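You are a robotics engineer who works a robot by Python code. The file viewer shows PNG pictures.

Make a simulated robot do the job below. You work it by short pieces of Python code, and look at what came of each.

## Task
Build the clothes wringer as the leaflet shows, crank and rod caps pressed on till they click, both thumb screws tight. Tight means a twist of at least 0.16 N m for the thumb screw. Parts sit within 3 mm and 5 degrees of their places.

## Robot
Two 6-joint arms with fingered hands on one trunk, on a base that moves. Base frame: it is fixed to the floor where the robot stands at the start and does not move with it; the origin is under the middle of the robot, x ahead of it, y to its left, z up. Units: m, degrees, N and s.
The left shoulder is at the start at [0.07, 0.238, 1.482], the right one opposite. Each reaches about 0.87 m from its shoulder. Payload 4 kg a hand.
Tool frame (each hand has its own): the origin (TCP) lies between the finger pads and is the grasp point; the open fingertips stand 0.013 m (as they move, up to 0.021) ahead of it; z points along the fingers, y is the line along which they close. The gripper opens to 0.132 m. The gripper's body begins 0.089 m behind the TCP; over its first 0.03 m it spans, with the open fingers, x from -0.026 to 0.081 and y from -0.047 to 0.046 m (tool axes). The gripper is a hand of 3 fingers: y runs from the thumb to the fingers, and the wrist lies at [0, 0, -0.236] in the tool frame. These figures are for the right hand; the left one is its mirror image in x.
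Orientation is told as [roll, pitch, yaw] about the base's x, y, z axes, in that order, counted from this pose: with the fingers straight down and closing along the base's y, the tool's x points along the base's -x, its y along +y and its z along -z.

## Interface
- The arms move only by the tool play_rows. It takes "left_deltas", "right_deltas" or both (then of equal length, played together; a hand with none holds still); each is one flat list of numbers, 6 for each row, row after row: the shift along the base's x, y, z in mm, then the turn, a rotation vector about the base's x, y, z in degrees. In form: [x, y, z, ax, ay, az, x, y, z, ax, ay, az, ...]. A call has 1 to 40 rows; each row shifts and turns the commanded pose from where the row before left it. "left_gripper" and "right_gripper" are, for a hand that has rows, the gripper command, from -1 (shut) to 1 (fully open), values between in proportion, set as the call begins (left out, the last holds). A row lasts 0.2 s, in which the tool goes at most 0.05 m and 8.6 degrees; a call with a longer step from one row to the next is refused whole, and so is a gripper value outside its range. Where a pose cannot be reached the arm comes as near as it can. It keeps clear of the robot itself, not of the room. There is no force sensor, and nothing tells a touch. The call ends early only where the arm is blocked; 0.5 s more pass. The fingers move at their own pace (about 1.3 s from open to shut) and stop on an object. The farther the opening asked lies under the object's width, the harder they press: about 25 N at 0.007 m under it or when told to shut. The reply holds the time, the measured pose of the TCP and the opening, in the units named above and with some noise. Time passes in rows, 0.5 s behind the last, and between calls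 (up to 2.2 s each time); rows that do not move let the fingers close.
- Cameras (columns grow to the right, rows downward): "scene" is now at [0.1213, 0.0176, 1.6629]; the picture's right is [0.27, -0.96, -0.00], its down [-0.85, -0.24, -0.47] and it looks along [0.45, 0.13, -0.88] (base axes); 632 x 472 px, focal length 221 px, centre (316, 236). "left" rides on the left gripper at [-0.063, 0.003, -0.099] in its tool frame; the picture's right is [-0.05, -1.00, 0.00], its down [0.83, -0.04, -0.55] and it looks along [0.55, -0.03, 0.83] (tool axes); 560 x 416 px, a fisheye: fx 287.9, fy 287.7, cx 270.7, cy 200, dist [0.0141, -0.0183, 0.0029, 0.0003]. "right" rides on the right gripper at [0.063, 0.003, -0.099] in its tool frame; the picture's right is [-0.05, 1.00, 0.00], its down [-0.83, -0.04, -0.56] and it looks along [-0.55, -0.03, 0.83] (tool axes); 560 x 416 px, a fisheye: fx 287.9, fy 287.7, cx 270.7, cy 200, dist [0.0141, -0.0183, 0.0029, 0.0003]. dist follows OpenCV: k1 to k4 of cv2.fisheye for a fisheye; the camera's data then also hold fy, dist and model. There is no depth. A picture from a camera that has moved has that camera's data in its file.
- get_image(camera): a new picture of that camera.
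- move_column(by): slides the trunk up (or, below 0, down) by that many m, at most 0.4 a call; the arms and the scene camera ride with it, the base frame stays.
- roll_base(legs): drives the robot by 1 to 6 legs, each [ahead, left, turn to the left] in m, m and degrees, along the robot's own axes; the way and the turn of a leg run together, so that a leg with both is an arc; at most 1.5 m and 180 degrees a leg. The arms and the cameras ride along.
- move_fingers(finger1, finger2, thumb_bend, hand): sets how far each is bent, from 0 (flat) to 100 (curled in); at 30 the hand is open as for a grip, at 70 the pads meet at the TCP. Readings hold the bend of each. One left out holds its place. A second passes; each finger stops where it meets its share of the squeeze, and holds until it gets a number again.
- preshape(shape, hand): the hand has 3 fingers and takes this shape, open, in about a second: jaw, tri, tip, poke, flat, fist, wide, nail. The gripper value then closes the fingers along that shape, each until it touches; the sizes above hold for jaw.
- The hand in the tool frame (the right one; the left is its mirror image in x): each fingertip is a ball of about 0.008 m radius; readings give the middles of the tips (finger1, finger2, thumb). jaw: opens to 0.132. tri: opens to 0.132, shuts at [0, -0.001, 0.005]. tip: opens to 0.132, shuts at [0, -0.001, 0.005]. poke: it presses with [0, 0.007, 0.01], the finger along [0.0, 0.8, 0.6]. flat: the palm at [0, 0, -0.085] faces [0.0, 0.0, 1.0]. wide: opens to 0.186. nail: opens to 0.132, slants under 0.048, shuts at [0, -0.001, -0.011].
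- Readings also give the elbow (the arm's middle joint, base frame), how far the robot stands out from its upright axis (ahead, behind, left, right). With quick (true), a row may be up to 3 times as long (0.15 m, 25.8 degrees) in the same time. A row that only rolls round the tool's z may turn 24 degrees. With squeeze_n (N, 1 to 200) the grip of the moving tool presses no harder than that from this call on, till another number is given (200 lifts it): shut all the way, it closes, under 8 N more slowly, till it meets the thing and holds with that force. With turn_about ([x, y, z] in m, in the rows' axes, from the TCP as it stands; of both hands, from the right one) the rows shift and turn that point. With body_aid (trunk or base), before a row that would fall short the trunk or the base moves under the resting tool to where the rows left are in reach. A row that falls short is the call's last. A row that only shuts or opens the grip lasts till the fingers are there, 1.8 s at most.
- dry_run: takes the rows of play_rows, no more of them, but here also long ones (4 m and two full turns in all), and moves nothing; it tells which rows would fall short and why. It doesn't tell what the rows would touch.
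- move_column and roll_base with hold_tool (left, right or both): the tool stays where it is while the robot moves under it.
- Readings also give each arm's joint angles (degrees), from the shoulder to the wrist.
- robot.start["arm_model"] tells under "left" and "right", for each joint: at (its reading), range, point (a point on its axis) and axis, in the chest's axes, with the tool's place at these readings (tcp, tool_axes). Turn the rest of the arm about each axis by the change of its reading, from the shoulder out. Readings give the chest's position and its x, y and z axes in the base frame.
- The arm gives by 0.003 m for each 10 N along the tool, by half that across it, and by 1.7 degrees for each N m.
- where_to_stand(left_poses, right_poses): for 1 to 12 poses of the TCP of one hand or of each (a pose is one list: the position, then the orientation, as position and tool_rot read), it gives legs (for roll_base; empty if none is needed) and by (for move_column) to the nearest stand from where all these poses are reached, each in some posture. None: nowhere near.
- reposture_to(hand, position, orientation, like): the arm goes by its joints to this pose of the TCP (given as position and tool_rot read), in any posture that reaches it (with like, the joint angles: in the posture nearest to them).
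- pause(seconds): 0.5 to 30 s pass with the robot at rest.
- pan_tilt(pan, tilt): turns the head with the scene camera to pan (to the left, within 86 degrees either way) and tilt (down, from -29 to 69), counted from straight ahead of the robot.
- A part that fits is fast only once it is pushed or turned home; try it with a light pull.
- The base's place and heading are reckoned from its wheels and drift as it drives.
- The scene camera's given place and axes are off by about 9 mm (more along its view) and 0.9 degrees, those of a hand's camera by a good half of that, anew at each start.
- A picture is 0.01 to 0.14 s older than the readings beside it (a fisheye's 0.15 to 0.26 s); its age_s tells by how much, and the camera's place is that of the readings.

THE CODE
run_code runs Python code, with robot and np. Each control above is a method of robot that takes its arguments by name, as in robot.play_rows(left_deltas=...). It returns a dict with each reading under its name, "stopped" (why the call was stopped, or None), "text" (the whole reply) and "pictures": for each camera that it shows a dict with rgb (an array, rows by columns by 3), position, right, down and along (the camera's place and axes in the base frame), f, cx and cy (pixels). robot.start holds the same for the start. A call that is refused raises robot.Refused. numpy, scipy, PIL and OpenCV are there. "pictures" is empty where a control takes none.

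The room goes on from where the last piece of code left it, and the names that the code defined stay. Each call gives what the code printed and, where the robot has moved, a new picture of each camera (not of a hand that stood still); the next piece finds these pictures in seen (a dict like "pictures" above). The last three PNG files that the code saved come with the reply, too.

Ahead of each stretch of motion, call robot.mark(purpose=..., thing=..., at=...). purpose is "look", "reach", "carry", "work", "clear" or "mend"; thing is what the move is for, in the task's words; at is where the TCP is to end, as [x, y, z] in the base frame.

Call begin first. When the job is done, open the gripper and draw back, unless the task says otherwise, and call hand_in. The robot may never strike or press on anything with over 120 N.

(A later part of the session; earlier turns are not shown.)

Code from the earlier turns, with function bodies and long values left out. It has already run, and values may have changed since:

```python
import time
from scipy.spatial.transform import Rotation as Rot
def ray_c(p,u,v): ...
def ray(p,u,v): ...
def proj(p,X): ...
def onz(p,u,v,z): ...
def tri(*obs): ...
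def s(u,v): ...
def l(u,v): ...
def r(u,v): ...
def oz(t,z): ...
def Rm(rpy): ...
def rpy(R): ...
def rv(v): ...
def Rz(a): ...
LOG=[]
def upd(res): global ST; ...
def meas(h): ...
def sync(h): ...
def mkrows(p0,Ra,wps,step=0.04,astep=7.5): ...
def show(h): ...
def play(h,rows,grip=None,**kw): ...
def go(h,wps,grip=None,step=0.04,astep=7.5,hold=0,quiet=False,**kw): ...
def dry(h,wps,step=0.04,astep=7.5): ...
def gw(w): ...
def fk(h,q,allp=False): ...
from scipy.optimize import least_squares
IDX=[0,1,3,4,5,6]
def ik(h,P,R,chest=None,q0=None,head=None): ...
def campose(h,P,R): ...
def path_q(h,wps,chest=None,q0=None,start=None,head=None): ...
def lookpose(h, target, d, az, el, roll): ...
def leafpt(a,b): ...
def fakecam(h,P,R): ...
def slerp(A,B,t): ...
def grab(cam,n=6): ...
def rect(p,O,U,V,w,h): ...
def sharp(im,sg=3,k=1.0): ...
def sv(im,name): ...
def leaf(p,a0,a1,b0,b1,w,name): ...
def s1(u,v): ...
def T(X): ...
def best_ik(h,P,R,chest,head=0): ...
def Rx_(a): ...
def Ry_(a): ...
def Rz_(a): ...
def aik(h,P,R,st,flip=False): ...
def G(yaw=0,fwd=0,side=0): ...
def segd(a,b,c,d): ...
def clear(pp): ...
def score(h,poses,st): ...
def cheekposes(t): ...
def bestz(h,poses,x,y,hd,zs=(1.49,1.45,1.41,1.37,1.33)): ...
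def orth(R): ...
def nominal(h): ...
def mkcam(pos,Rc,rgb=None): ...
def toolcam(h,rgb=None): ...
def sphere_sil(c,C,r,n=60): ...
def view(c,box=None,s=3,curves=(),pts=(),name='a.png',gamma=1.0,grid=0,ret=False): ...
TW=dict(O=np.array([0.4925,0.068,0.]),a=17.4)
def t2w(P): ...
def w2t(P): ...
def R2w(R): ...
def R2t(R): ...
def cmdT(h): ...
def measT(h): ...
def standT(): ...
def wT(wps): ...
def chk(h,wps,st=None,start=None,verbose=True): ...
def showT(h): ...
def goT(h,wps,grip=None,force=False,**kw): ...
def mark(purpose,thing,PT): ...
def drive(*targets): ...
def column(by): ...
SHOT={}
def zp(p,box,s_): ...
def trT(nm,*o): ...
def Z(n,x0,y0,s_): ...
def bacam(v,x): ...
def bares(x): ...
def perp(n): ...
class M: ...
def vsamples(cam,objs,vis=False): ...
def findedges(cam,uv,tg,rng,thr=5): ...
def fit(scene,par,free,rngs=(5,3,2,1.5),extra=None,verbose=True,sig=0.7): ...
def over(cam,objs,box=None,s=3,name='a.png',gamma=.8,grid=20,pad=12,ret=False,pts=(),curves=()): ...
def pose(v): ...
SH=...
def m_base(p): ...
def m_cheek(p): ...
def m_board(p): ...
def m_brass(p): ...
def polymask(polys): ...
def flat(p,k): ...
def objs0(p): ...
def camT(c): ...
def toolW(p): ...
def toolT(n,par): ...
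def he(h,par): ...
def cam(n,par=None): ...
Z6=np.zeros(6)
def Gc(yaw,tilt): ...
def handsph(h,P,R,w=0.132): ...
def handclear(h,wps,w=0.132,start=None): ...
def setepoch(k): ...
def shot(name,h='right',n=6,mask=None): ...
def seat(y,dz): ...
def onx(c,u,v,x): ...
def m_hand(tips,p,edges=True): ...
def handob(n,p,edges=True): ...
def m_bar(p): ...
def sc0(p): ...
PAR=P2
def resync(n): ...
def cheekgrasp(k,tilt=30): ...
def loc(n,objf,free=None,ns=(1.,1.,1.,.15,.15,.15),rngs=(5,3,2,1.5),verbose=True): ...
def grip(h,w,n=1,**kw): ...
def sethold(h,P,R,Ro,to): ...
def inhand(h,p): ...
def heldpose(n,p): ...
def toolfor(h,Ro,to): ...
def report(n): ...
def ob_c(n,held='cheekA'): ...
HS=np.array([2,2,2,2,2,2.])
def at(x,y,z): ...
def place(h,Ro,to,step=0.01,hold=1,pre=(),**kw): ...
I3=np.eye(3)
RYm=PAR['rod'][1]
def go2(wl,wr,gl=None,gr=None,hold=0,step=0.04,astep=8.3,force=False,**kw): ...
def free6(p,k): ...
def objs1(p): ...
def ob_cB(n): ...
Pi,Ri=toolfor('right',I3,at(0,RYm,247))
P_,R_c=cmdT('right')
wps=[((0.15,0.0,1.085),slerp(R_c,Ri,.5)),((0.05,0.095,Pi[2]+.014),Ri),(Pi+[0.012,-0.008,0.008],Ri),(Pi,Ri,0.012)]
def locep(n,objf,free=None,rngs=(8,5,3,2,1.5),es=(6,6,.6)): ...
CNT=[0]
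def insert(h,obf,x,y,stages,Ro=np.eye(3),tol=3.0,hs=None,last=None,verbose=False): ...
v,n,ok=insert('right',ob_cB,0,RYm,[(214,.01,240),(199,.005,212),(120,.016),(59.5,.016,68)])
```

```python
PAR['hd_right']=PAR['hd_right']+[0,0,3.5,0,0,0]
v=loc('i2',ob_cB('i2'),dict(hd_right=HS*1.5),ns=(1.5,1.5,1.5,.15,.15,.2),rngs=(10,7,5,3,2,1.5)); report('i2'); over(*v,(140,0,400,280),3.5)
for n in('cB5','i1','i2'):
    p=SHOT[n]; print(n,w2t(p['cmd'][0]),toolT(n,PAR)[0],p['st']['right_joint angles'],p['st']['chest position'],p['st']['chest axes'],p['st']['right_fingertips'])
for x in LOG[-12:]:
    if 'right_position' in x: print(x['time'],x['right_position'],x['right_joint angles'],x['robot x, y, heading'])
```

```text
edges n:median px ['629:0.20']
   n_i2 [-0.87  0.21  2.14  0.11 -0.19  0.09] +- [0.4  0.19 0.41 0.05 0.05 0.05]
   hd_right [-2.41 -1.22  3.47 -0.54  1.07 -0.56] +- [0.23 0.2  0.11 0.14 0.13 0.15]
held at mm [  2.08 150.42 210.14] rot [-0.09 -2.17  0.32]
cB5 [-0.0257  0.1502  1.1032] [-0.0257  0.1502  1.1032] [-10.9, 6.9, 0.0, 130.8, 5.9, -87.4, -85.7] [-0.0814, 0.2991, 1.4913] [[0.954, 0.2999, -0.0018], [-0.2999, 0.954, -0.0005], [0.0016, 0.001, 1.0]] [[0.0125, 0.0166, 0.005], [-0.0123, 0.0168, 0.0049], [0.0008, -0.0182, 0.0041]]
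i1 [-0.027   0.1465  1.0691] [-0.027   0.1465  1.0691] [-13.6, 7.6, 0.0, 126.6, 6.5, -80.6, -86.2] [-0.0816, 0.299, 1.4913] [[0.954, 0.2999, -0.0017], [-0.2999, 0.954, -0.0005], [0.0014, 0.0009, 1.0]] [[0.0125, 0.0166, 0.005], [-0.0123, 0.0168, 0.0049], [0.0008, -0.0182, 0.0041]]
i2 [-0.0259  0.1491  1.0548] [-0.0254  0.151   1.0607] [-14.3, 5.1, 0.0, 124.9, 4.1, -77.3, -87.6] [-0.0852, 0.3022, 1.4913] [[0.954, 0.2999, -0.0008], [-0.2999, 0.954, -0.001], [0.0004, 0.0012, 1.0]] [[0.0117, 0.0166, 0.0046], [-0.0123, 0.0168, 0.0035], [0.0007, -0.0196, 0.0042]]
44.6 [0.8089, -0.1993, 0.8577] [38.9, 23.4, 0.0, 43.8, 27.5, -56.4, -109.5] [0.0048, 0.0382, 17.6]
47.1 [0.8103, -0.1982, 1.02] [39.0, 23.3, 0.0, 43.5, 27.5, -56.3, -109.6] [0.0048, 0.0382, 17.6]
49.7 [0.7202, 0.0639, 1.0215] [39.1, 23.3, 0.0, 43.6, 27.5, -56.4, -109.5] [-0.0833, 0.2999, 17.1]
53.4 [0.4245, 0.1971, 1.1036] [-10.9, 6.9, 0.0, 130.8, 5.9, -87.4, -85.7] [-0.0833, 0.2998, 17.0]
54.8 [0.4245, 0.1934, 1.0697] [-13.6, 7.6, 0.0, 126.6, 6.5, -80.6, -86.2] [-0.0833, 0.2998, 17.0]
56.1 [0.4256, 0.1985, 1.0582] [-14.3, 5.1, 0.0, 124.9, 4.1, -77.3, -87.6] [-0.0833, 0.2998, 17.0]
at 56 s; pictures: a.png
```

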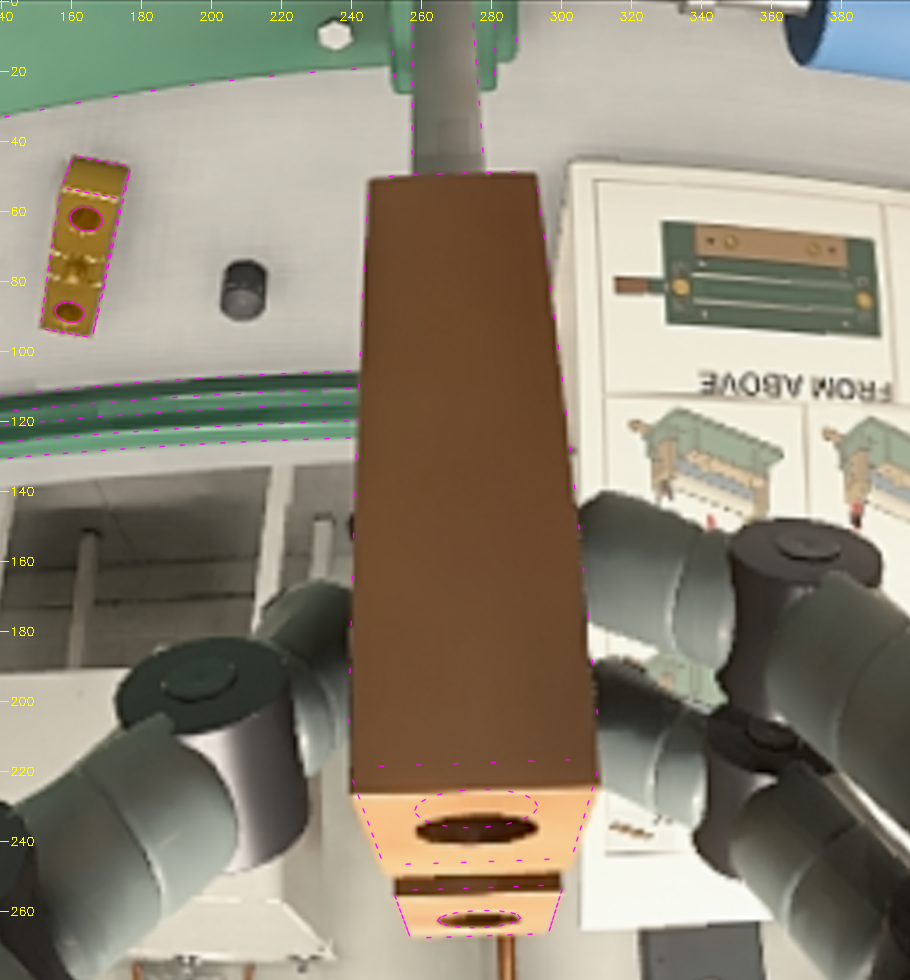

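```python
PAR['hd_right']=np.array([-5.,-1.2,2.5,-.6,4.8,-.6])
v=loc('i2',ob_cB('i2'),dict(hd_right=HS*1.5),ns=(1.5,1.5,1.5,.15,.15,.2),rngs=(6,5,3,2,1.5)); report('i2'); over(*v,(140,0,400,280),3.5)
```

```text
edges n:median px ['648:0.18']
   n_i2 [-0.86  0.21  2.14  0.11 -0.19  0.09] +- [0.4  0.19 0.41 0.05 0.05 0.05]
   hd_right [-4.09 -1.15  4.48 -0.48  3.05 -0.54] +- [0.22 0.17 0.08 0.11 0.09 0.14]
held at mm [  0.34 150.46 211.05] rot [-0.04 -0.19  0.35]
at 56 s; pictures: a.png
```

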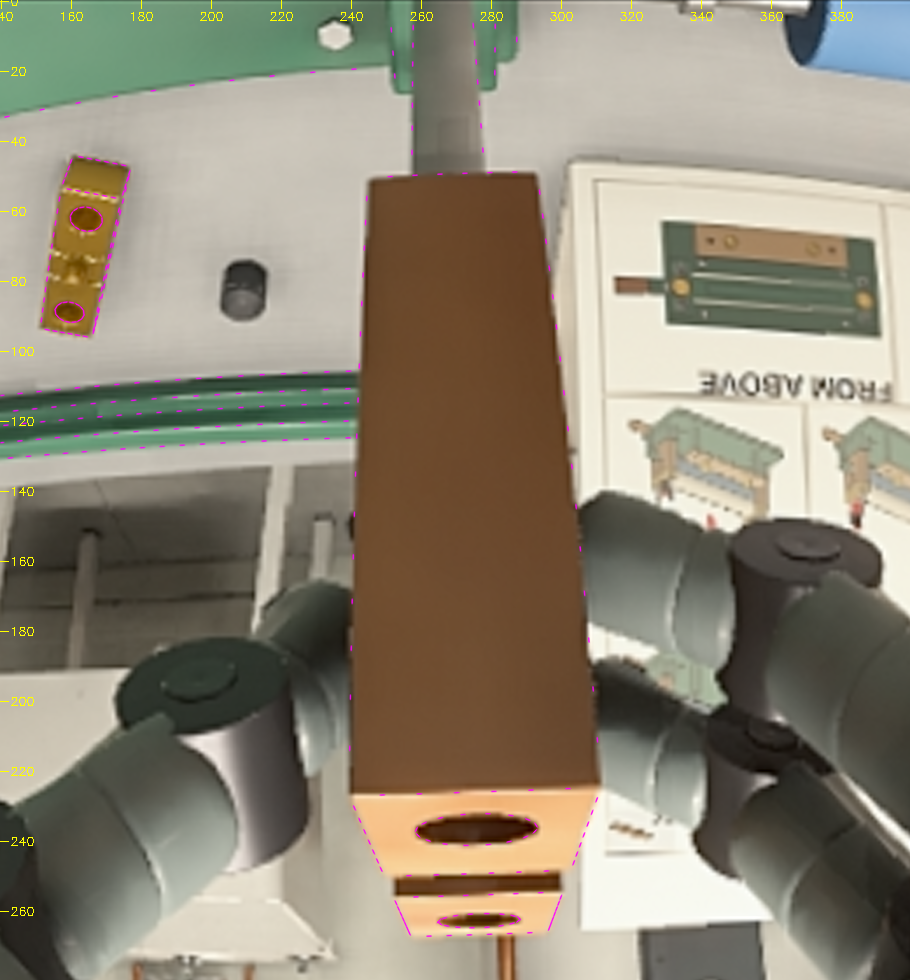

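```python
def fkT(st,h):
    P,R=fk(h,np.array(st[h+'_joint angles'])); C=orth(np.array(st['chest axes']).T); x,y,hd=st['robot x, y, heading']
    return Rz(hd)@P+[x,y,1.495-st['trunk travel left (down, up)'][1]],Rz(hd)@R
for n in ['cA1','cA2','cA3','cA4','cA5','cA6','cA7','cA8','cA9','cA10','cA11','cA12','cB1','cB2','cB3','cB5','i1','i2']:
    p=SHOT[n]; P,R=fkT(p['st'],'right'); tw=p['TW']; e=PAR['ep%d'%p['epoch']]
    Pt=Rz(e[2])@Rz(-tw['a'])@(P-tw['O'])+[e[0]/1000,e[1]/1000,0]; Rt=Rz(e[2]-tw['a'])@R
    Pv,Rv=toolT(n,PAR); print(n,np.round(Pv*1000,1),'fk-vis',np.round((Pt-Pv)*1000,1),np.round(np.degrees(Rot.from_matrix(Rt@Rv.T).as_rotvec()),2),p['st']['right_joint angles'])
```

```text
cA1 [ 185.3 -253.9  969.2] fk-vis [-4.4  5.4  4.9] [-0.13 -0.24  0.37] [25.2, 9.8, 0.0, 63.9, -5.0, -62.4, -61.3]
cA2 [ 185.  -253.5  911.2] fk-vis [-4.8  4.8  0.9] [-0.1 -0.2  0.3] [25.1, 9.8, 0.0, 63.7, -5.0, -62.1, -61.2]
cA3 [ 235.7 -247.6  853.3] fk-vis [-3.8  5.1  4.3] [-0.04 -0.27  0.35] [38.8, 7.9, 0.0, 41.0, -7.5, -52.8, -62.3]
cA4 [ 239.3 -246.2  853.7] fk-vis [-3.4  5.5  4.4] [-0.07 -0.31  0.44] [39.5, 7.8, 0.0, 39.8, -7.3, -51.8, -62.8]
cA5 [ 238.7 -246.3  973.1] fk-vis [-3.2  6.   6.7] [-0.02 -0.36  0.39] [39.3, 7.8, 0.0, 40.5, -7.2, -52.4, -62.8]
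cA6 [ -26.7 -151.  1100.4] fk-vis [-4.   4.   4.7] [-0.1  -0.21  0.49] [-14.0, 19.3, 0.0, 132.4, 14.9, -84.9, -76.9]
cA7 [ -26.4 -151.4 1067.8] fk-vis [-4.8  4.5  4.2] [-0.05 -0.19  0.39] [-16.2, 16.7, 0.0, 128.1, 12.9, -79.1, -79.5]
cA8 [ -26.9 -150.2 1053.9] fk-vis [-4.9  4.8  2.4] [-0.06 -0.13  0.47] [-16.9, 14.6, 0.0, 126.0, 11.2, -76.8, -80.8]
cA9 [ -29.1 -149.2  972.3] fk-vis [-3.3  4.7  2.6] [-0.08 -0.06  0.43] [-19.1, 10.3, 0.0, 112.8, 9.1, -61.2, -85.9]
cA10 [ -27.6 -149.1  912.1] fk-vis [-2.7  4.4  3.2] [-0.12  0.02  0.51] [-17.4, 7.9, 0.0, 100.8, 8.4, -51.2, -88.9]
cA11 [ -27.5 -148.2  911.9] fk-vis [-1.8  3.   3.6] [ 0.06 -0.13  0.58] [-17.4, 8.0, 0.0, 100.7, 8.5, -50.8, -88.9]
cA12 [ -26.8 -148.8  905.9] fk-vis [-3.4  4.1  4.3] [-0.04  0.04  0.45] [-17.1, 7.8, 0.0, 99.7, 8.5, -50.6, -89.1]
cB1 [ 216.7 -337.   900.6] fk-vis [-4.5  5.2  5.1] [-0.06 -0.22  0.38] [34.4, 26.0, 0.0, 58.7, 28.1, -66.9, -103.8]
cB2 [ 230.7 -340.5  855.5] fk-vis [-3.6  5.3  6.9] [-0.15 -0.3   0.37] [39.0, 23.4, 0.0, 43.8, 27.5, -56.4, -109.5]
cB3 [ 231.2 -339.4 1019.1] fk-vis [-4.9  5.   6. ] [-0.11 -0.48  0.47] [39.0, 23.3, 0.0, 43.5, 27.5, -56.3, -109.6]
cB5 [ -25.7  150.2 1103.2] fk-vis [-5.2 -2.9  2.4] [-0.18  0.   -0.54] [-10.9, 6.9, 0.0, 130.8, 5.9, -87.4, -85.7]
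i1 [ -27.   146.5 1069.1] fk-vis [-5.4 -2.4  2.9] [-0.19  0.05 -0.55] [-13.6, 7.6, 0.0, 126.6, 6.5, -80.6, -86.2]
i2 [ -25.4  151.  1060.7] fk-vis [-3.6 -3.2  0.8] [-0.07  0.12 -0.49] [-14.3, 5.1, 0.0, 124.9, 4.1, -77.3, -87.6]
at 56 s; pictures: none, as the robot has not moved
```

```python
def dq(n0,n1,dP,dRv=(0,0,0)):
    s0=SHOT[n0]['st']; q0=np.array(s0['right_joint angles']); P,R=fk('right',q0); hd=s0['robot x, y, heading'][2]-TW['a']
    Pt=P+Rz(-hd)@np.array(dP)/1000; Rt=rv(dRv)@R
    def f(x):
        q=np.zeros(7); q[IDX]=x; p,r_=fk('right',q); return np.r_[(p-Pt)*1000,np.degrees(Rot.from_matrix(r_@Rt.T).as_rotvec())*3]
    so=least_squares(f,q0[IDX]); print(n0,n1,'from',q0[IDX],'want',np.round(so.x,1),'got',np.array(SHOT[n1]['st']['right_joint angles'])[IDX]); return so.jac
J=dq('cB5','i1',(-.2,-1.1,-33.4),(-.11,-.2,.2)); print(np.round(J[:3],1))
dq('i1','i2',(1.1,2.6,-14.3),(-.08,-.3,-.32))
dq('cA6','cA7',(-.7,.7,-33.4),(-.06,.05,-.15))
dq('cA7','cA8',(-1,1.1,-15.8),(-.06,0,-.13))
dq('cA3','cA4',(4,.4,1.6),(.2,.1,.38));
```

```text
cB5 i1 from [-10.9   6.9 130.8   5.9 -87.4 -85.7] want [-13.5   6.4 126.5   5.4 -80.4 -86.7] got [-13.6   7.6 126.6   6.5 -80.6 -86.2]
[[ 7.3  0.1  1.8 -0.3  3.5  0. ]
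 [ 0.  -5.6  0.9  4.1  0.3 -0. ]
 [ 6.7  0.2  7.4 -0.1  2.2  0. ]]
i1 i2 from [-13.6   7.6 126.6   6.5 -80.6 -86.2] want [-14.4   5.9 124.5   5.  -77.6 -87.1] got [-14.3   5.1 124.9   4.1 -77.3 -87.6]
cA6 cA7 from [-14.   19.3 132.4  14.9 -84.9 -76.9] want [-16.3  16.2 128.1  12.4 -79.1 -79.8] got [-16.2  16.7 128.1  12.9 -79.1 -79.5]
cA7 cA8 from [-16.2  16.7 128.1  12.9 -79.1 -79.5] want [-17.1  15.1 126.   11.6 -76.4 -80.8] got [-16.9  14.6 126.   11.2 -76.8 -80.8]
cA3 cA4 from [ 38.8   7.9  41.   -7.5 -52.8 -62.3] want [ 40.1   7.9  39.2  -7.1 -52.2 -62.9] got [ 39.5   7.8  39.8  -7.3 -51.8 -62.8]
at 56 s; pictures: none, as the robot has not moved
```

```python
mark('mend','side cheek',seat(.1496,0)[0])
def nudge(h,d,dr=(0,0,0),n=1,hold=1,**kw):
    row=list(Rz(TW['a'])@np.array(d,float)/n)+list(Rz(TW['a'])@np.array(dr,float)/n)
    res=play(h,[row]*n+[[0]*6]*hold,**kw); showT(h); return res
def look(h,obf,hs=None,rngs=(5,3,2,1.5),verbose=False):
    CNT[0]+=1; n='i%d'%CNT[0]; shot(n,h); old=PAR['hd_'+h].copy()
    v=loc(n,obf(n),{'hd_'+h:HS if hs is None else hs},ns=(1.3,1.3,1.3,.15,.15,.2),rngs=rngs,verbose=verbose); report(n)
    print('   ',n,'slip',np.round(PAR['hd_'+h]-old,1),'tool-cmd',np.round((toolT(n,PAR)[0]-cmdT(h)[0])*1000,1)); return v,n
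nudge('right',(0,-0.3,4.2),n=2)
v,n=look('right',ob_cB); over(*v,(140,0,400,280),3.5)
```

```text
right T pos [-0.0248  0.1507  1.0587] err mm [ 1.1  2.  -0.3] deg [-0.4 -0.3 -0.2] w 0.0202 bend [66.0, 66.0, 64.0] q [-14.2, 5.2, 0.0, 125.1, 4.2, -77.8, -87.4] t 56.8
held at mm [  0.7  150.31 211.28] rot [ 0.43 -0.13  0.3 ]
    i3 slip [ 0.5  0.4  1.5  0.4 -0.3 -0.1] tool-cmd [0.9 1.6 0.6]
at 57 s; pictures: scene, a.png
```

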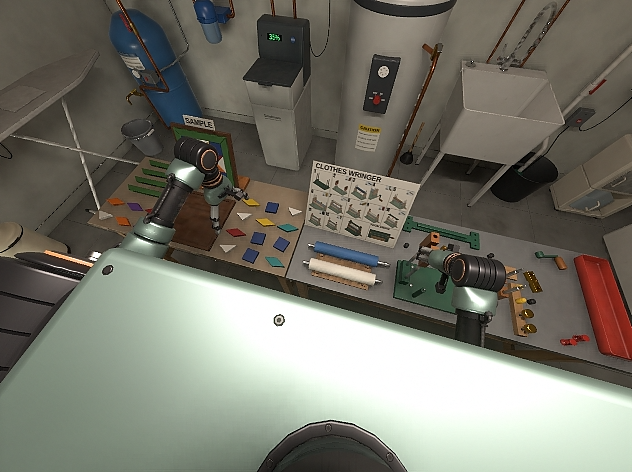

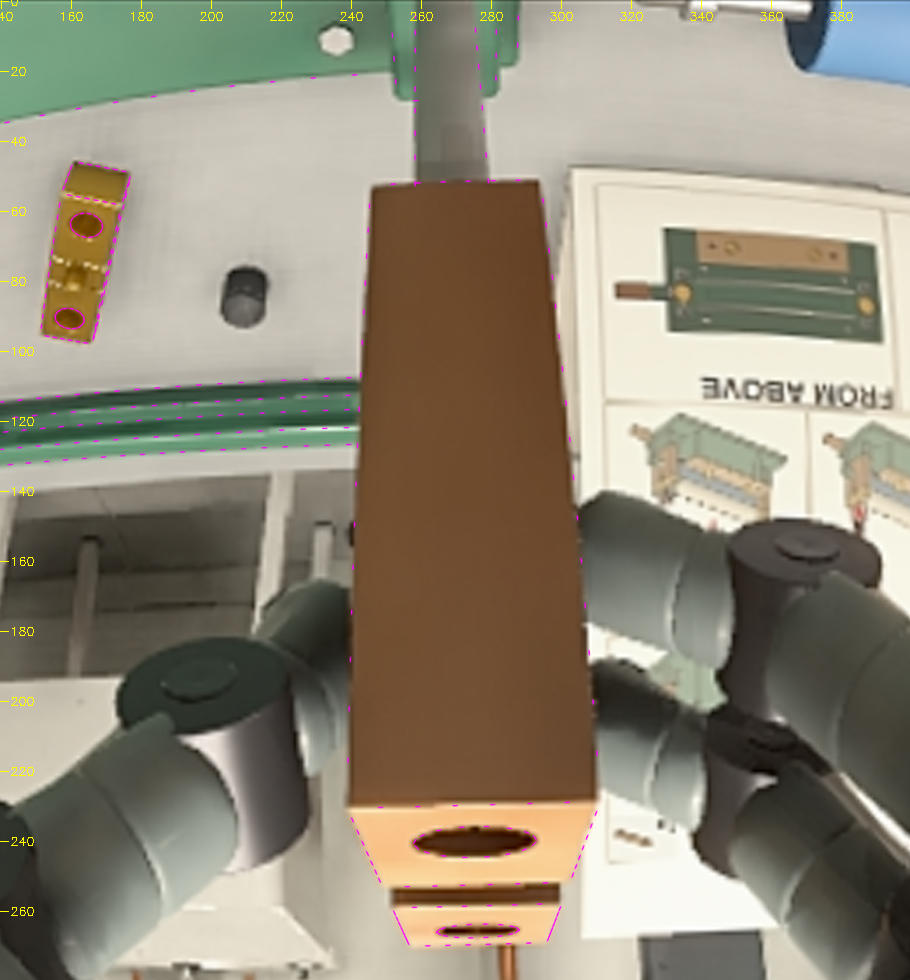

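```python
nudge('right',(-0.9,-1.2,1.2),(0,0,-.3),n=1,hold=2)
v,n=look('right',ob_cB)
```

```text
right T pos [-0.0268  0.1505  1.0605] err mm [0.  2.9 0.3] deg [-0.4 -0.1  0.1] w 0.0201 bend [66.0, 66.0, 64.0] q [-14.2, 5.5, 0.0, 125.3, 4.4, -78.1, -87.3] t 57.5
held at mm [  0.09 149.83 211.49] rot [ 0.75 -0.09  0.54]
    i4 slip [ 0.1  0.3 -0.2  0.3 -0.1  0.2] tool-cmd [ 1.3  1.9 -0.2]
at 58 s; pictures: scene
```

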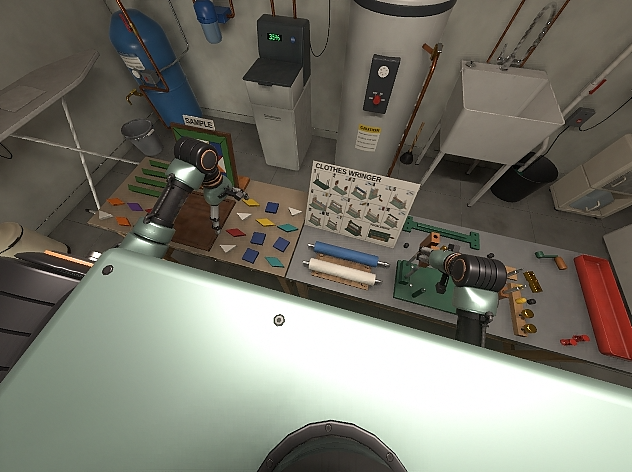

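```python
nudge('right',(0,-0.2,-5),(0,0,-.2),n=3,hold=2)
v,n=look('right',ob_cB,rngs=(8,5,3,2,1.5)); over(*v,(140,0,400,280),3.5)
```

```text
right T pos [-0.0258  0.1495  1.0585] err mm [1.1 2.1 3.3] deg [-0.6 -0.5 -0.3] w 0.0198 bend [66.0, 66.0, 64.0] q [-14.5, 5.0, 0.0, 125.1, 3.7, -77.4, -87.2] t 58.6
held at mm [  0.08 149.16 211.29] rot [ 0.15 -0.21 -0.08]
    i5 slip [-0.2 -0.5  0.4 -0.4  0.3 -0.1] tool-cmd [1.  2.3 4.1]
at 59 s; pictures: scene, a.png
```

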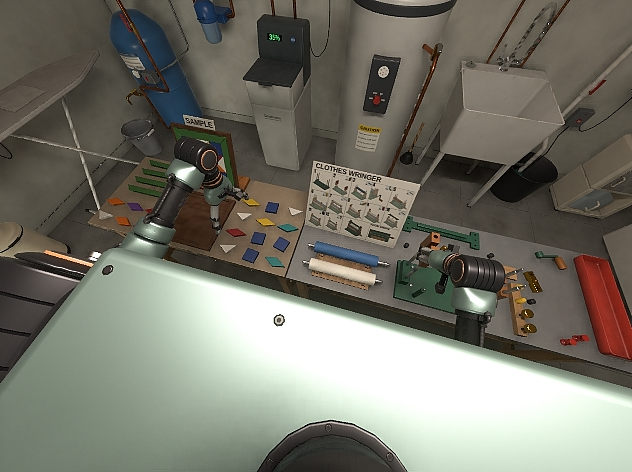

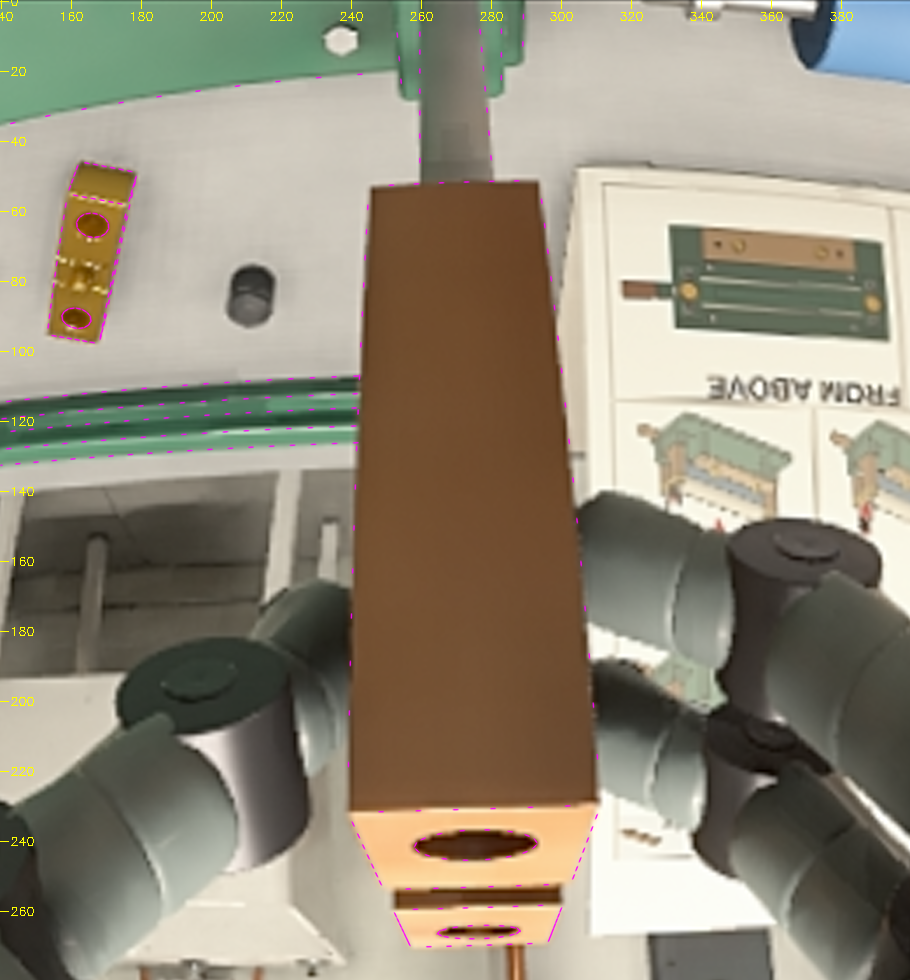

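```python
PAR['cheekA0']=np.array([226.29,-275.81,-28.9]); PAR['cheekA3']=PAR['cheekA'].copy()
HELD_A=None
GV=['Ls','L1','R1','cA1','cA3','cA6','cA8','cA10','cA12','cB0','cB1','cB2','cB4','cB5','i1','i5']
# held cheeks as free poses in the table frame
init=dict(cA6=[0.67,-150.29,247.37,.06,-.05,.15],cA8=[-.54,-149.66,200.6,.08,.74,-.24],cA10=[-.28,-149,59.75,-.12,-.29,-.08],cB4=[240.84,-63.26,165.1,-.84,1.98,-1.35],cB5=[.03,150.82,247.34,.11,.2,-.2],i1=[-1.5,147.28,213.18,.08,.3,.32],i5=[.08,149.16,211.29,.15,-.21,-.08])
for k,v_ in init.items(): PAR['h_'+k]=np.array(v_,float)
PAR['n_cB4']=PAR['n_cB4']-[-4.1+.3,-0.95-1,0,0,0,-.31]
PAR['rod'][4]=210.5; PAR['rod'][5]=235.5
def scg(p):
    ob=objs0(p); ch=ob[1][0]; out=[]
    for n in GV:
        o=list(ob)
        if n in('Ls','L1','R1','cA1'): o[1]=(ch,*flat(p,'cheekA0'))
        elif n=='cA3': o[1]=(ch,*flat(p,'cheekA3'))
        elif n in('cA6','cA8','cA10'): o[1]=(ch,*free6(p,'h_'+n))
        else: o[1]=(ch,*free6(p,'chR'))
        if n in('cB4','cB5','i1','i5'): o[2]=(ch,*free6(p,'h_'+n))
        out.append((cam(n,p),o+[handob(n,p,n in('Ls','R1','cA1','cA3','cA12','cB0','cB1','cB2'))]))
    return out
free={k:.7 for k in SH}; free.update({k:np.array([2,2,1.]) for k in('cheekA0','cheekA3','cheekB','boardp','brassR','brassL','barp')})
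free.update({'h_'+k:2. for k in init}); free['chR']=1.
free.update(rib=1.,tipr=.5,zt=3.,ep0=np.array([5,5,.5]),ep1=np.array([5,5,.5]),ep2=np.array([5,5,.5]),he_left=(np.array([3,3,4,.35,.35,.35]),Z6),he_right=(np.array([3,3,4,.35,.35,.35]),Z6))
for n in GV: free['n_'+n]=(np.array([.8,.8,.8,.1,.1,.1]),Z6)
t0=time.time(); P2=fit(scg,PAR,free,rngs=(3,2,1.5)); print(time.time()-t0)
```

```text
edges n:median px ['884:0.23', '635:0.25', '742:0.17', '439:0.16', '378:0.19', '962:0.14', '895:0.14', '462:0.19', '458:0.22', '267:0.11', '277:0.16', '234:0.16', '305:0.13', '743:0.15', '682:0.13', '664:0.14']
   pl [-104.53   58.    173.91   19.51] +- [0.23 0.15 0.19 0.18]
   ped [44.82 15.24 58.34] +- [0.12 0.07 0.17]
   rod [ 27.85 149.67   5.91   3.49 209.83 235.72] +- [0.05 0.14 0.03 0.1  0.26 0.31]
   post [-77.98  99.81   8.72 106.91   2.09 118.47] +- [0.15 0.16 0.05 0.24 0.08 0.23]
   cheek [41.66 11.83 89.23  6.88 32.36  6.49] +- [0.07 0.02 0.12 0.07 0.28 0.03]
   board [124.57  26.74   9.24  99.74  67.3    3.67] +- [0.15 0.07 0.11 0.17 0.17 0.08]
   brass [41.73 12.   20.87  6.24] +- [0.08 0.06 0.1  0.07]
   bar [41.87 17.89 11.5  17.74  3.98] +- [0.11 0.07 0.11 0.09 0.06]
   cheekA0 [ 226.38 -276.1   -29.  ] +- [0.27 0.28 0.14]
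   cheekA3 [ 263.85 -259.88  -27.36] +- [0.32 0.3  0.13]
   cheekB [ 256.45 -341.77   -0.29] +- [0.29 0.32 0.08]
   boardp [ 129.93 -187.      0.42] +- [0.17 0.19 0.05]
   brassR [ 112.3  -370.14   17.72] +- [0.22 0.34 0.17]
   brassL [137.49  -3.06 -25.04] +- [0.17 0.11 0.14]
   barp [255.86  -3.44  -1.97] +- [0.26 0.18 0.05]
   h_cA6 [   0.88 -150.48  247.47    0.06   -0.06    0.12] +- [0.31 0.25 0.29 0.11 0.11 0.13]
   h_cA8 [  -0.39 -149.78  200.45    0.08    0.71   -0.29] +- [0.31 0.25 0.28 0.11 0.11 0.13]
   h_cA10 [   0.33 -149.21   59.6    -0.11   -0.3    -0.12] +- [0.28 0.24 0.26 0.13 0.18 0.15]
   h_cB4 [241.51 -63.78 164.72  -0.75   1.87  -1.36] +- [0.44 0.4  0.36 0.14 0.14 0.14]
   h_cB5 [  1.19 150.76 246.65   0.03   0.26  -0.22] +- [0.38 0.26 0.41 0.12 0.11 0.14]
   h_i1 [ -0.4  147.32 212.68   0.     0.36   0.29] +- [0.41 0.26 0.41 0.12 0.11 0.14]
   h_i5 [  1.24 149.12 210.66   0.09  -0.16  -0.1 ] +- [0.42 0.26 0.4  0.12 0.11 0.14]
   chR [   0.39 -148.83   59.4     0.17   -0.06    0.01] +- [0.17 0.21 0.17 0.11 0.12 0.13]
   rib [  6.88 108.4   22.18] +- [0.1  0.23 0.15]
   tipr [8.03 8.26] +- [0.23 0.19]
   zt 781.23 +- 0.52
   ep0 [ 0.2  -4.91 -0.32] +- [1.45 1.46 0.15]
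   ep1 [ 0.58 -0.75 -0.21] +- [0.62 0.39 0.07]
   ep2 [-2.11 -0.15 -0.21] +- [0.71 0.47 0.09]
   he_left [-0.65  1.81 -5.46 -0.04  0.33 -0.26] +- [1.34 1.07 1.09 0.08 0.09 0.11]
   he_right [-2.87  0.04  0.06 -0.69  0.29 -0.42] +- [0.22 0.2  0.64 0.04 0.06 0.04]
   n_Ls [-0.02 -0.04  0.7  -0.02 -0.01 -0.  ] +- [0.79 0.79 0.67 0.08 0.08 0.1 ]
   n_L1 [-0.09  0.02 -0.45 -0.01  0.01  0.04] +- [0.77 0.77 0.68 0.08 0.08 0.09]
   n_R1 [ 0.    1.84  0.03 -0.05  0.03  0.14] +- [0.42 0.44 0.39 0.06 0.05 0.05]
   n_cA1 [ 0.1  -0.32  0.07  0.01  0.03 -0.05] +- [0.35 0.39 0.28 0.06 0.07 0.06]
   n_cA3 [-0.22 -0.64  0.04 -0.03 -0.03  0.05] +- [0.32 0.38 0.26 0.05 0.06 0.06]
   n_cA6 [ 0.29  0.01 -0.33 -0.03 -0.    0.05] +- [0.35 0.33 0.3  0.04 0.05 0.04]
   n_cA8 [-0.11 -0.43  1.07 -0.02  0.01 -0.08] +- [0.35 0.33 0.3  0.04 0.05 0.04]
   n_cA10 [0.55 0.06 0.1  0.12 0.08 0.06] +- [0.32 0.31 0.27 0.04 0.05 0.04]
   n_cA12 [-0.01 -0.3   0.18  0.02 -0.13  0.03] +- [0.32 0.31 0.26 0.04 0.05 0.05]
   n_cB0 [-0.66 -0.1   0.23  0.05  0.03 -0.06] +- [0.48 0.39 0.5  0.06 0.09 0.06]
   n_cB1 [-0.31 -0.05 -0.23 -0.    0.03 -0.02] +- [0.36 0.33 0.29 0.05 0.08 0.06]
   n_cB2 [ 0.48 -0.11 -1.05 -0.03  0.   -0.03] +- [0.35 0.33 0.27 0.04 0.07 0.06]
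   n_cB4 [-0.07  0.31  0.24  0.03  0.    0.03] +- [0.55 0.58 0.37 0.08 0.09 0.07]
   n_cB5 [ 0.09 -0.17 -0.46 -0.01 -0.06 -0.05] +- [0.47 0.44 0.4  0.05 0.05 0.06]
   n_i1 [ 0.1  -0.46 -0.48 -0.02 -0.02  0.01] +- [0.48 0.45 0.4  0.05 0.05 0.06]
   n_i5 [-0.06  0.34  0.29 -0.   -0.01 -0.  ] +- [0.49 0.44 0.4  0.05 0.05 0.06]
120.1278555393219
at 59 s; pictures: none, as the robot has not moved
```

```python
PAR.update(P2); setepoch(2); RYm=PAR['rod'][1]
v=loc('i5',ob_cB('i5'),dict(hd_right=HS),rngs=(3,2,1.5),verbose=False); report('i5')
nudge('right',(-1.4,0.2,5),n=1,hold=2)
v,n=look('right',ob_cB)
```

```text
held at mm [  1.3  149.12 210.64] rot [ 0.08 -0.16 -0.1 ]
right T pos [-0.0274  0.1506  1.0589] err mm [-0.9  2.3 -1.3] deg [-0.5 -0.  -0.1] w 0.02 bend [65.0, 66.0, 64.0] q [-14.9, 5.2, 0.0, 125.6, 3.9, -77.9, -87.0] t 59.5
held at mm [ -1.21 149.01 208.62] rot [ 0.46 -0.27 -0.22]
    i6 slip [ 0.8  0.3 -0.4  0.3 -0.6 -0.1] tool-cmd [-0.1  1.4 -2.5]
at 60 s; pictures: scene
```

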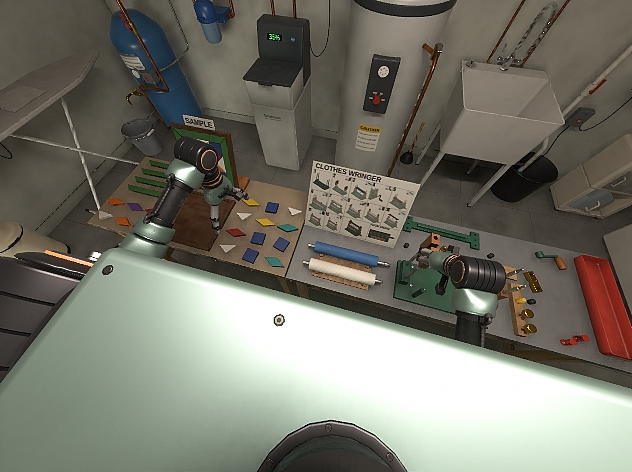

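```python
mark('carry','side cheek',seat(.1496,0)[0])
nudge('right',(0.3,0.3,-9),n=4,hold=2)
v,n=look('right',ob_cB,rngs=(8,5,3,2,1.5)); over(*v,(0,0,560,300),2.6)
Ro,to=heldpose(n,PAR)
if to[2]<at(0,0,205)[2]:
    resync(n); v,n,ok=insert('right',ob_cB,0,RYm,[(125,.015),(60.0,.015,70)])
    over(*v,(0,0,560,300),2.6)
```

```text
right T pos [-0.0273  0.1489  1.051 ] err mm [-1.1  0.3 -0.2] deg [-0.4 -0.  -0.1] w 0.02 bend [65.0, 66.0, 64.0] q [-15.2, 5.3, 0.0, 124.4, 3.9, -76.3, -87.0] t 60.8
held at mm [ -1.01 149.12 201.82] rot [ 0.8  -0.53 -0.2 ]
    i7 slip [ 0.2  0.4  0.1  0.3 -0.2  0. ] tool-cmd [-0.4  0.9 -0.4]
resync [-0.7  0.7 -0.4] [-0.42 -0.23 -0.18]
rows 6 min margin 22.8 at row 0 [-14.   4. 121.   3. -74. -89.] end q [-15.   2. 110.   2. -63. -90.] rod clearance 0.147 max joint step 2
right T pos [-0.0252  0.153   0.9739] err mm [-0.2  2.1 -0.3] deg [ 0.2 -0.1 -0.2] w 0.02 bend [65.0, 65.0, 64.0] q [-16.1, 2.7, 0.0, 111.2, 1.8, -62.7, -89.1] t 62.4
held at mm [  0.84 149.11 128.14] rot [-0.05 -0.1  -0.19]
    i8 slip [-0.2  0.  -0.  -0.1  0.   0.1] n [ 0.9 -1.8  3.6 -0.  -0.  -0.1]
STAGE NOT REACHED
at 62 s; pictures: scene, right, a.png
```

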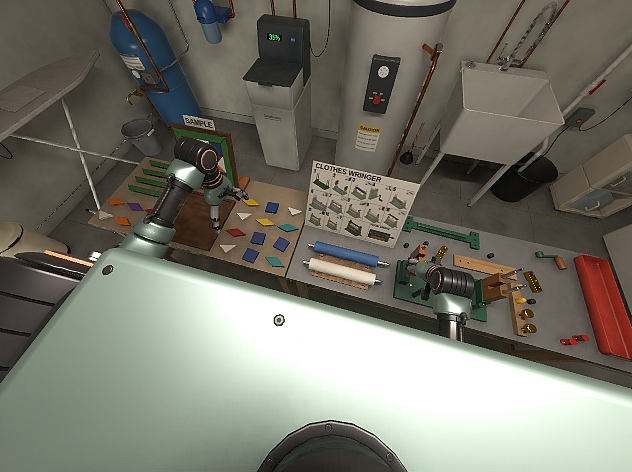

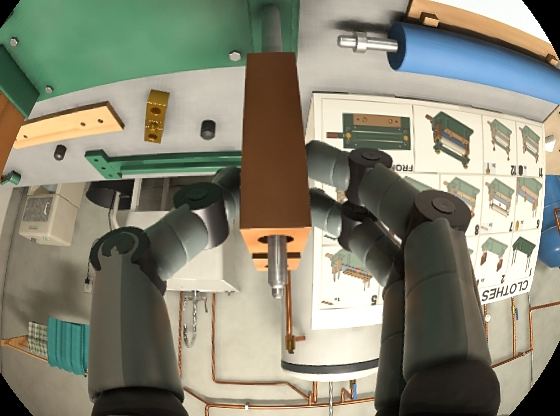

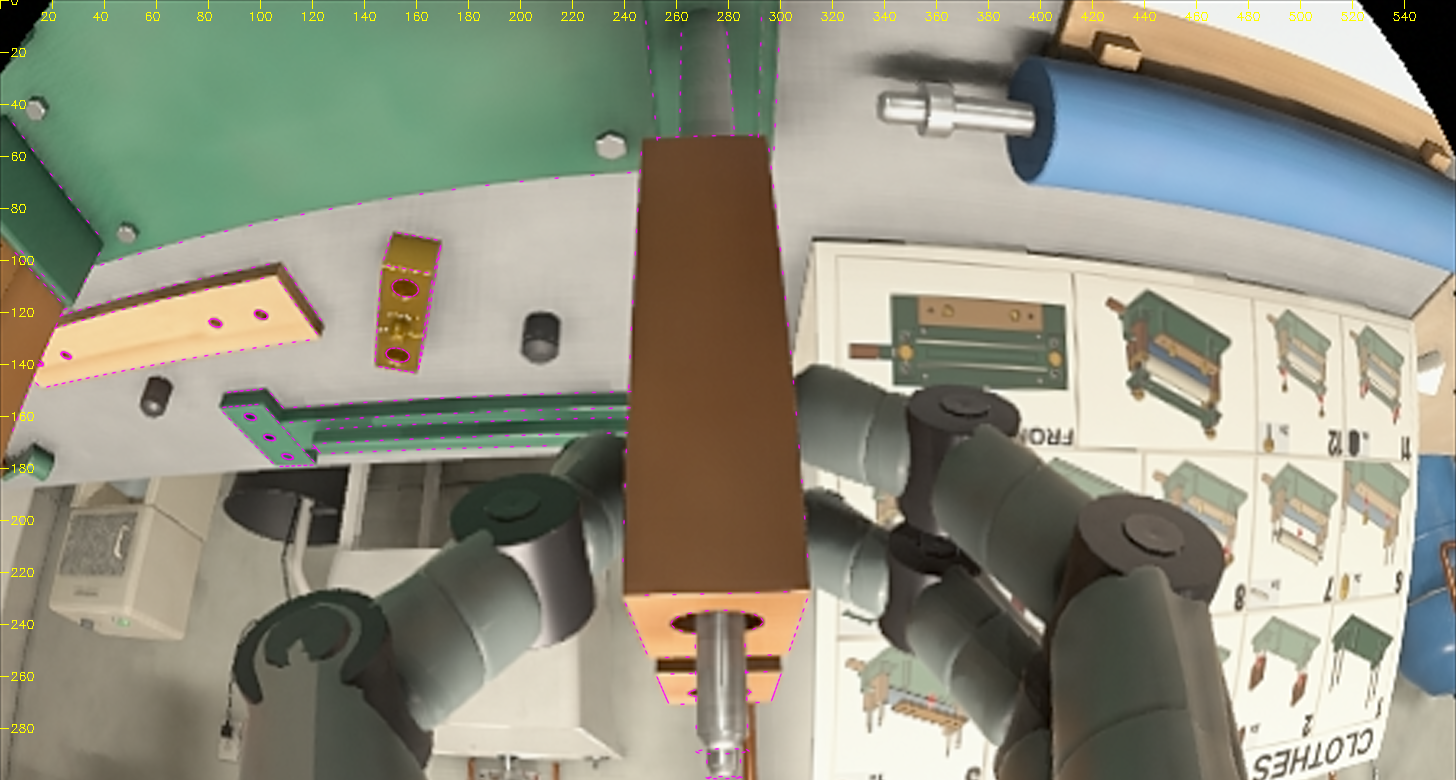

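```python
v,n=look('right',ob_cB)
resync(n)
place('right',I3,at(0,RYm,60),step=.015,pre=[at(0,RYm,68)],hold=2)
v,n=look('right',ob_cB); over(*v,(0,0,560,300),2.6)
Ro,to=heldpose(n,PAR)
if to[2]<at(0,0,62)[2]:
    mark('clear','side cheek',cmdT('right')[0]+[-0.05,0,0.03]); grip('right',0.055)
```

```text
held at mm [  0.86 149.11 128.12] rot [-0.05 -0.1  -0.2 ]
    i9 slip [ 0. -0. -0.  0.  0. -0.] tool-cmd [ 0.8 -0.5  3.1]
resync [ 1.  -0.3  3.1] [ 0.12 -0.12 -0.3 ]
rows 6 min margin 24.6 at row 5 [-14.   2.  97.   1. -51. -91.] end q [-14.   2.  97.   1. -51. -91.] rod clearance 0.101 max joint step 2
right T pos [-0.0266  0.1503  0.9094] err mm [-1.7 -0.5  0.2] deg [-0.  -0.3  0.3] w 0.0201 bend [65.0, 65.0, 64.0] q [-15.1, 2.3, 0.0, 98.5, 2.1, -50.9, -90.4] t 64.0
held at mm [ -2.47 149.55  59.74] rot [-0.47  0.5  -0.11]
    i10 slip [-1.9 -0.5  0.1 -0.4  0.8 -0.5] tool-cmd [-0.9  0.2 -0.4]
right T pos [-0.028   0.1511  0.9057] err mm [-3.   0.3 -3.5] deg [ 0.1 -0.1  0.5] w 0.0544 bend [54.0, 54.0, 53.0] q [-15.1, 2.3, 0.0, 98.2, 2.0, -50.8, -90.4] t 65.4
tips [[0.0119, 0.0352, 0.0051], [-0.0126, 0.0352, 0.0045], [0.0001, -0.0361, 0.0045]]
at 65 s; pictures: scene, right, a.png
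```

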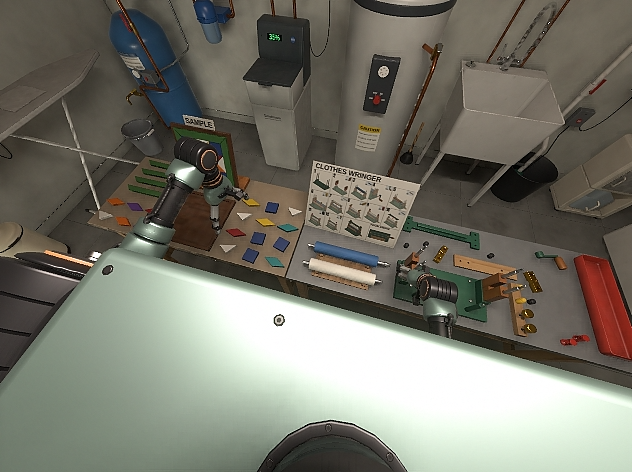

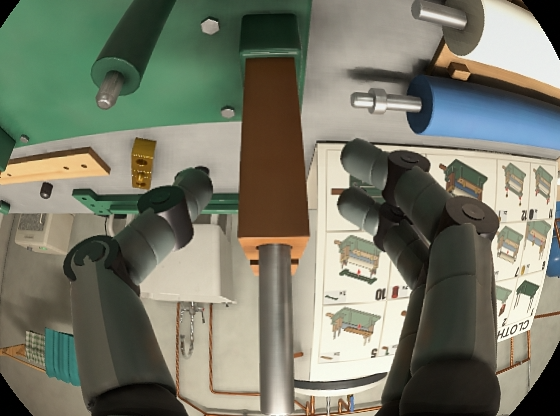

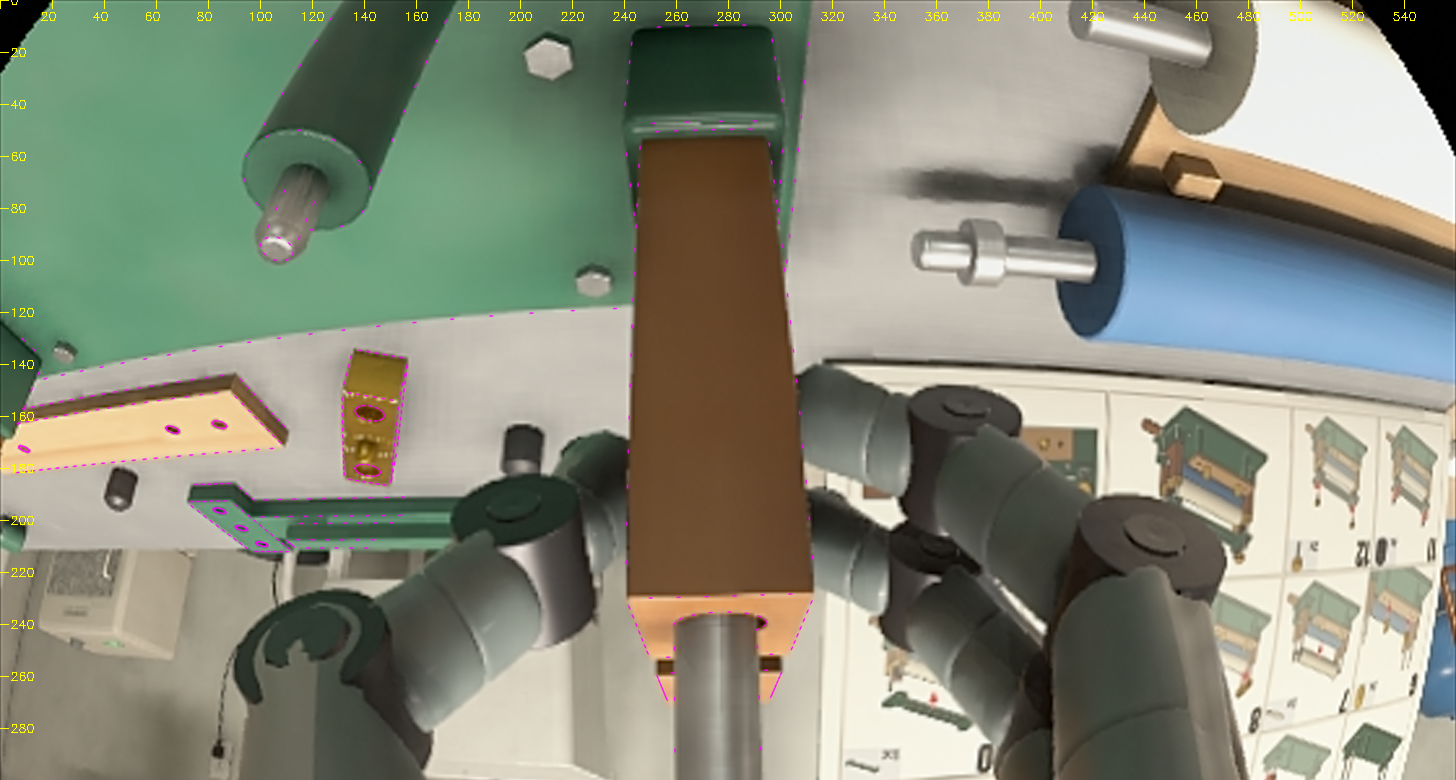

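```python
PAR['chL']=np.array([0,RYm,59.5,0,0,0.]); PAR['post']=np.array([-78,99.8,8.4,107,3.1,119.])
_mb=m_base
def m_base(p):
    m=M(); x0,x1,y,t=p['pl']; m.Box((x0,-y,0),(x1,y,t),(14,24,0)); rx,ry,r1,r2,z1,z2=p['rod']; a,b,zp_=p['ped']
    for sy in(-1,1):
        m.Box((-a,sy*ry-b,t),(a,sy*ry+b,zp_),(5,0,3))
        for sx in(-1,1):
            c=np.array([sx*rx,sy*ry,0]); m.Cyl(c+[0,0,zp_],c+[0,0,z1],r1,24,(0,12)); m.Cyl(c+[0,0,z1],c+[0,0,z2-6],r2,8,(0,0)); m.Cyl(c+[0,0,z2-6],c+[0,0,z2],r2-.3,0,(0,0))
        px,py,pr,pz,pr2,pz2=p['post']; c=np.array([px,sy*py,0]); m.Cyl(c+[0,0,t],c+[0,0,pz],pr,14,(12,16)); m.Cyl(c+[0,0,pz],c+[0,0,pz2-2],pr2,5,(0,0))
    return m
def m_roller(p,blue):
    R_r,Lb,rs,Ls=p['roll']; m=M(); m.Cyl((0,-Lb,0),(0,Lb,0),R_r,30,(28,28)); m.Cyl((0,Lb,0),(0,Ls,0),rs,8,(0,12))
    if blue:
        a,b,rc,c,rt=p['drive']; m.Cyl((0,-a,0),(0,-Lb,0),rs,8,(0,0)); m.Cyl((0,-b,0),(0,-a,0),rc,3,(16,16)); m.Cyl((0,-c,0),(0,-b,0),rt,6,(12,0))
    else: m.Cyl((0,-Ls,0),(0,-Lb,0),rs,8,(12,0))
    return m
def m_crank(p):
    # origin: middle of the hub's bore face, bore towards +y, arm towards +x, handle towards -y
    rh,lh,ta,wa,la,le,rg,lg=p['crank']; m=M(); m.Cyl((0,-lh,0),(0,0,0),rh,8,(24,24)); m.Box((0,-lh,-wa),(le,-lh+ta,wa),(14,3,4)); m.Cyl((la,-lh-lg,0),(la,-lh-1,0),rg,14,(20,0))
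    return m
def objs2(p):
    o=objs0(p); ch=o[1][0]; o[1]=(ch,*free6(p,'chR')); o[2]=(ch,*free6(p,'chL')); return o
shot('cB6')
c4=cam('L4'); c3=cam('L3'); c10=cam('i10'); c8=cam('i8'); c1=cam('L1')
print('blue left shaft end',tri((c4,198.5,178),(c3,434,105),(c1,386,78)))
print('white left shaft end',tri((c4,297,169),(c3,339,87),(c1,317,68)))
print('blue tip',tri((c10,352,95.5),(c8,338.5,40.5),(c1,331.5,288.5)))
print('blue body end',tri((c10,420,100),(c8,396.5,46)))
print('white right end',tri((c10,414,6),(cam('Ls'),249,207)))
b1=cam('cB1'); r1=cam('R1'); a2=cam('cA2')
print('handle end',tri((b1,54.5,70.5),(r1,200.5,289.5)),'hub back',tri((b1,160.5,80),(r1,251,301)),'arm corner',tri((b1,97.5,119.5),(a2,140,184)))
view(cam('cB6'),(330,0,490,140),8,grid=10,name='a.png',gamma=.8)
```

```text
blue left shaft end (array([0.0175, 0.5632, 0.8165]), [3.2, 2.6, 1.7])
white left shaft end (array([-0.0627,  0.5635,  0.8161]), [2.2, 2.6, 2.4])
blue tip (array([0.0193, 0.2084, 0.8124]), [0.6, 0.1, 0.7])
blue body end (array([0.0201, 0.2655, 0.811 ]), [0.9, 0.9])
white right end (array([-0.0628,  0.2306,  0.8147]), [1.2, 1.2])
handle end (array([ 0.2072, -0.5016,  0.7927]), [0.7, 0.7]) hub back (array([ 0.2426, -0.4203,  0.7893]), [0.5, 0.5]) arm corner (array([ 0.2572, -0.4805,  0.8055]), [1.1, 1.1])
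at 65 s; pictures: a.png
```

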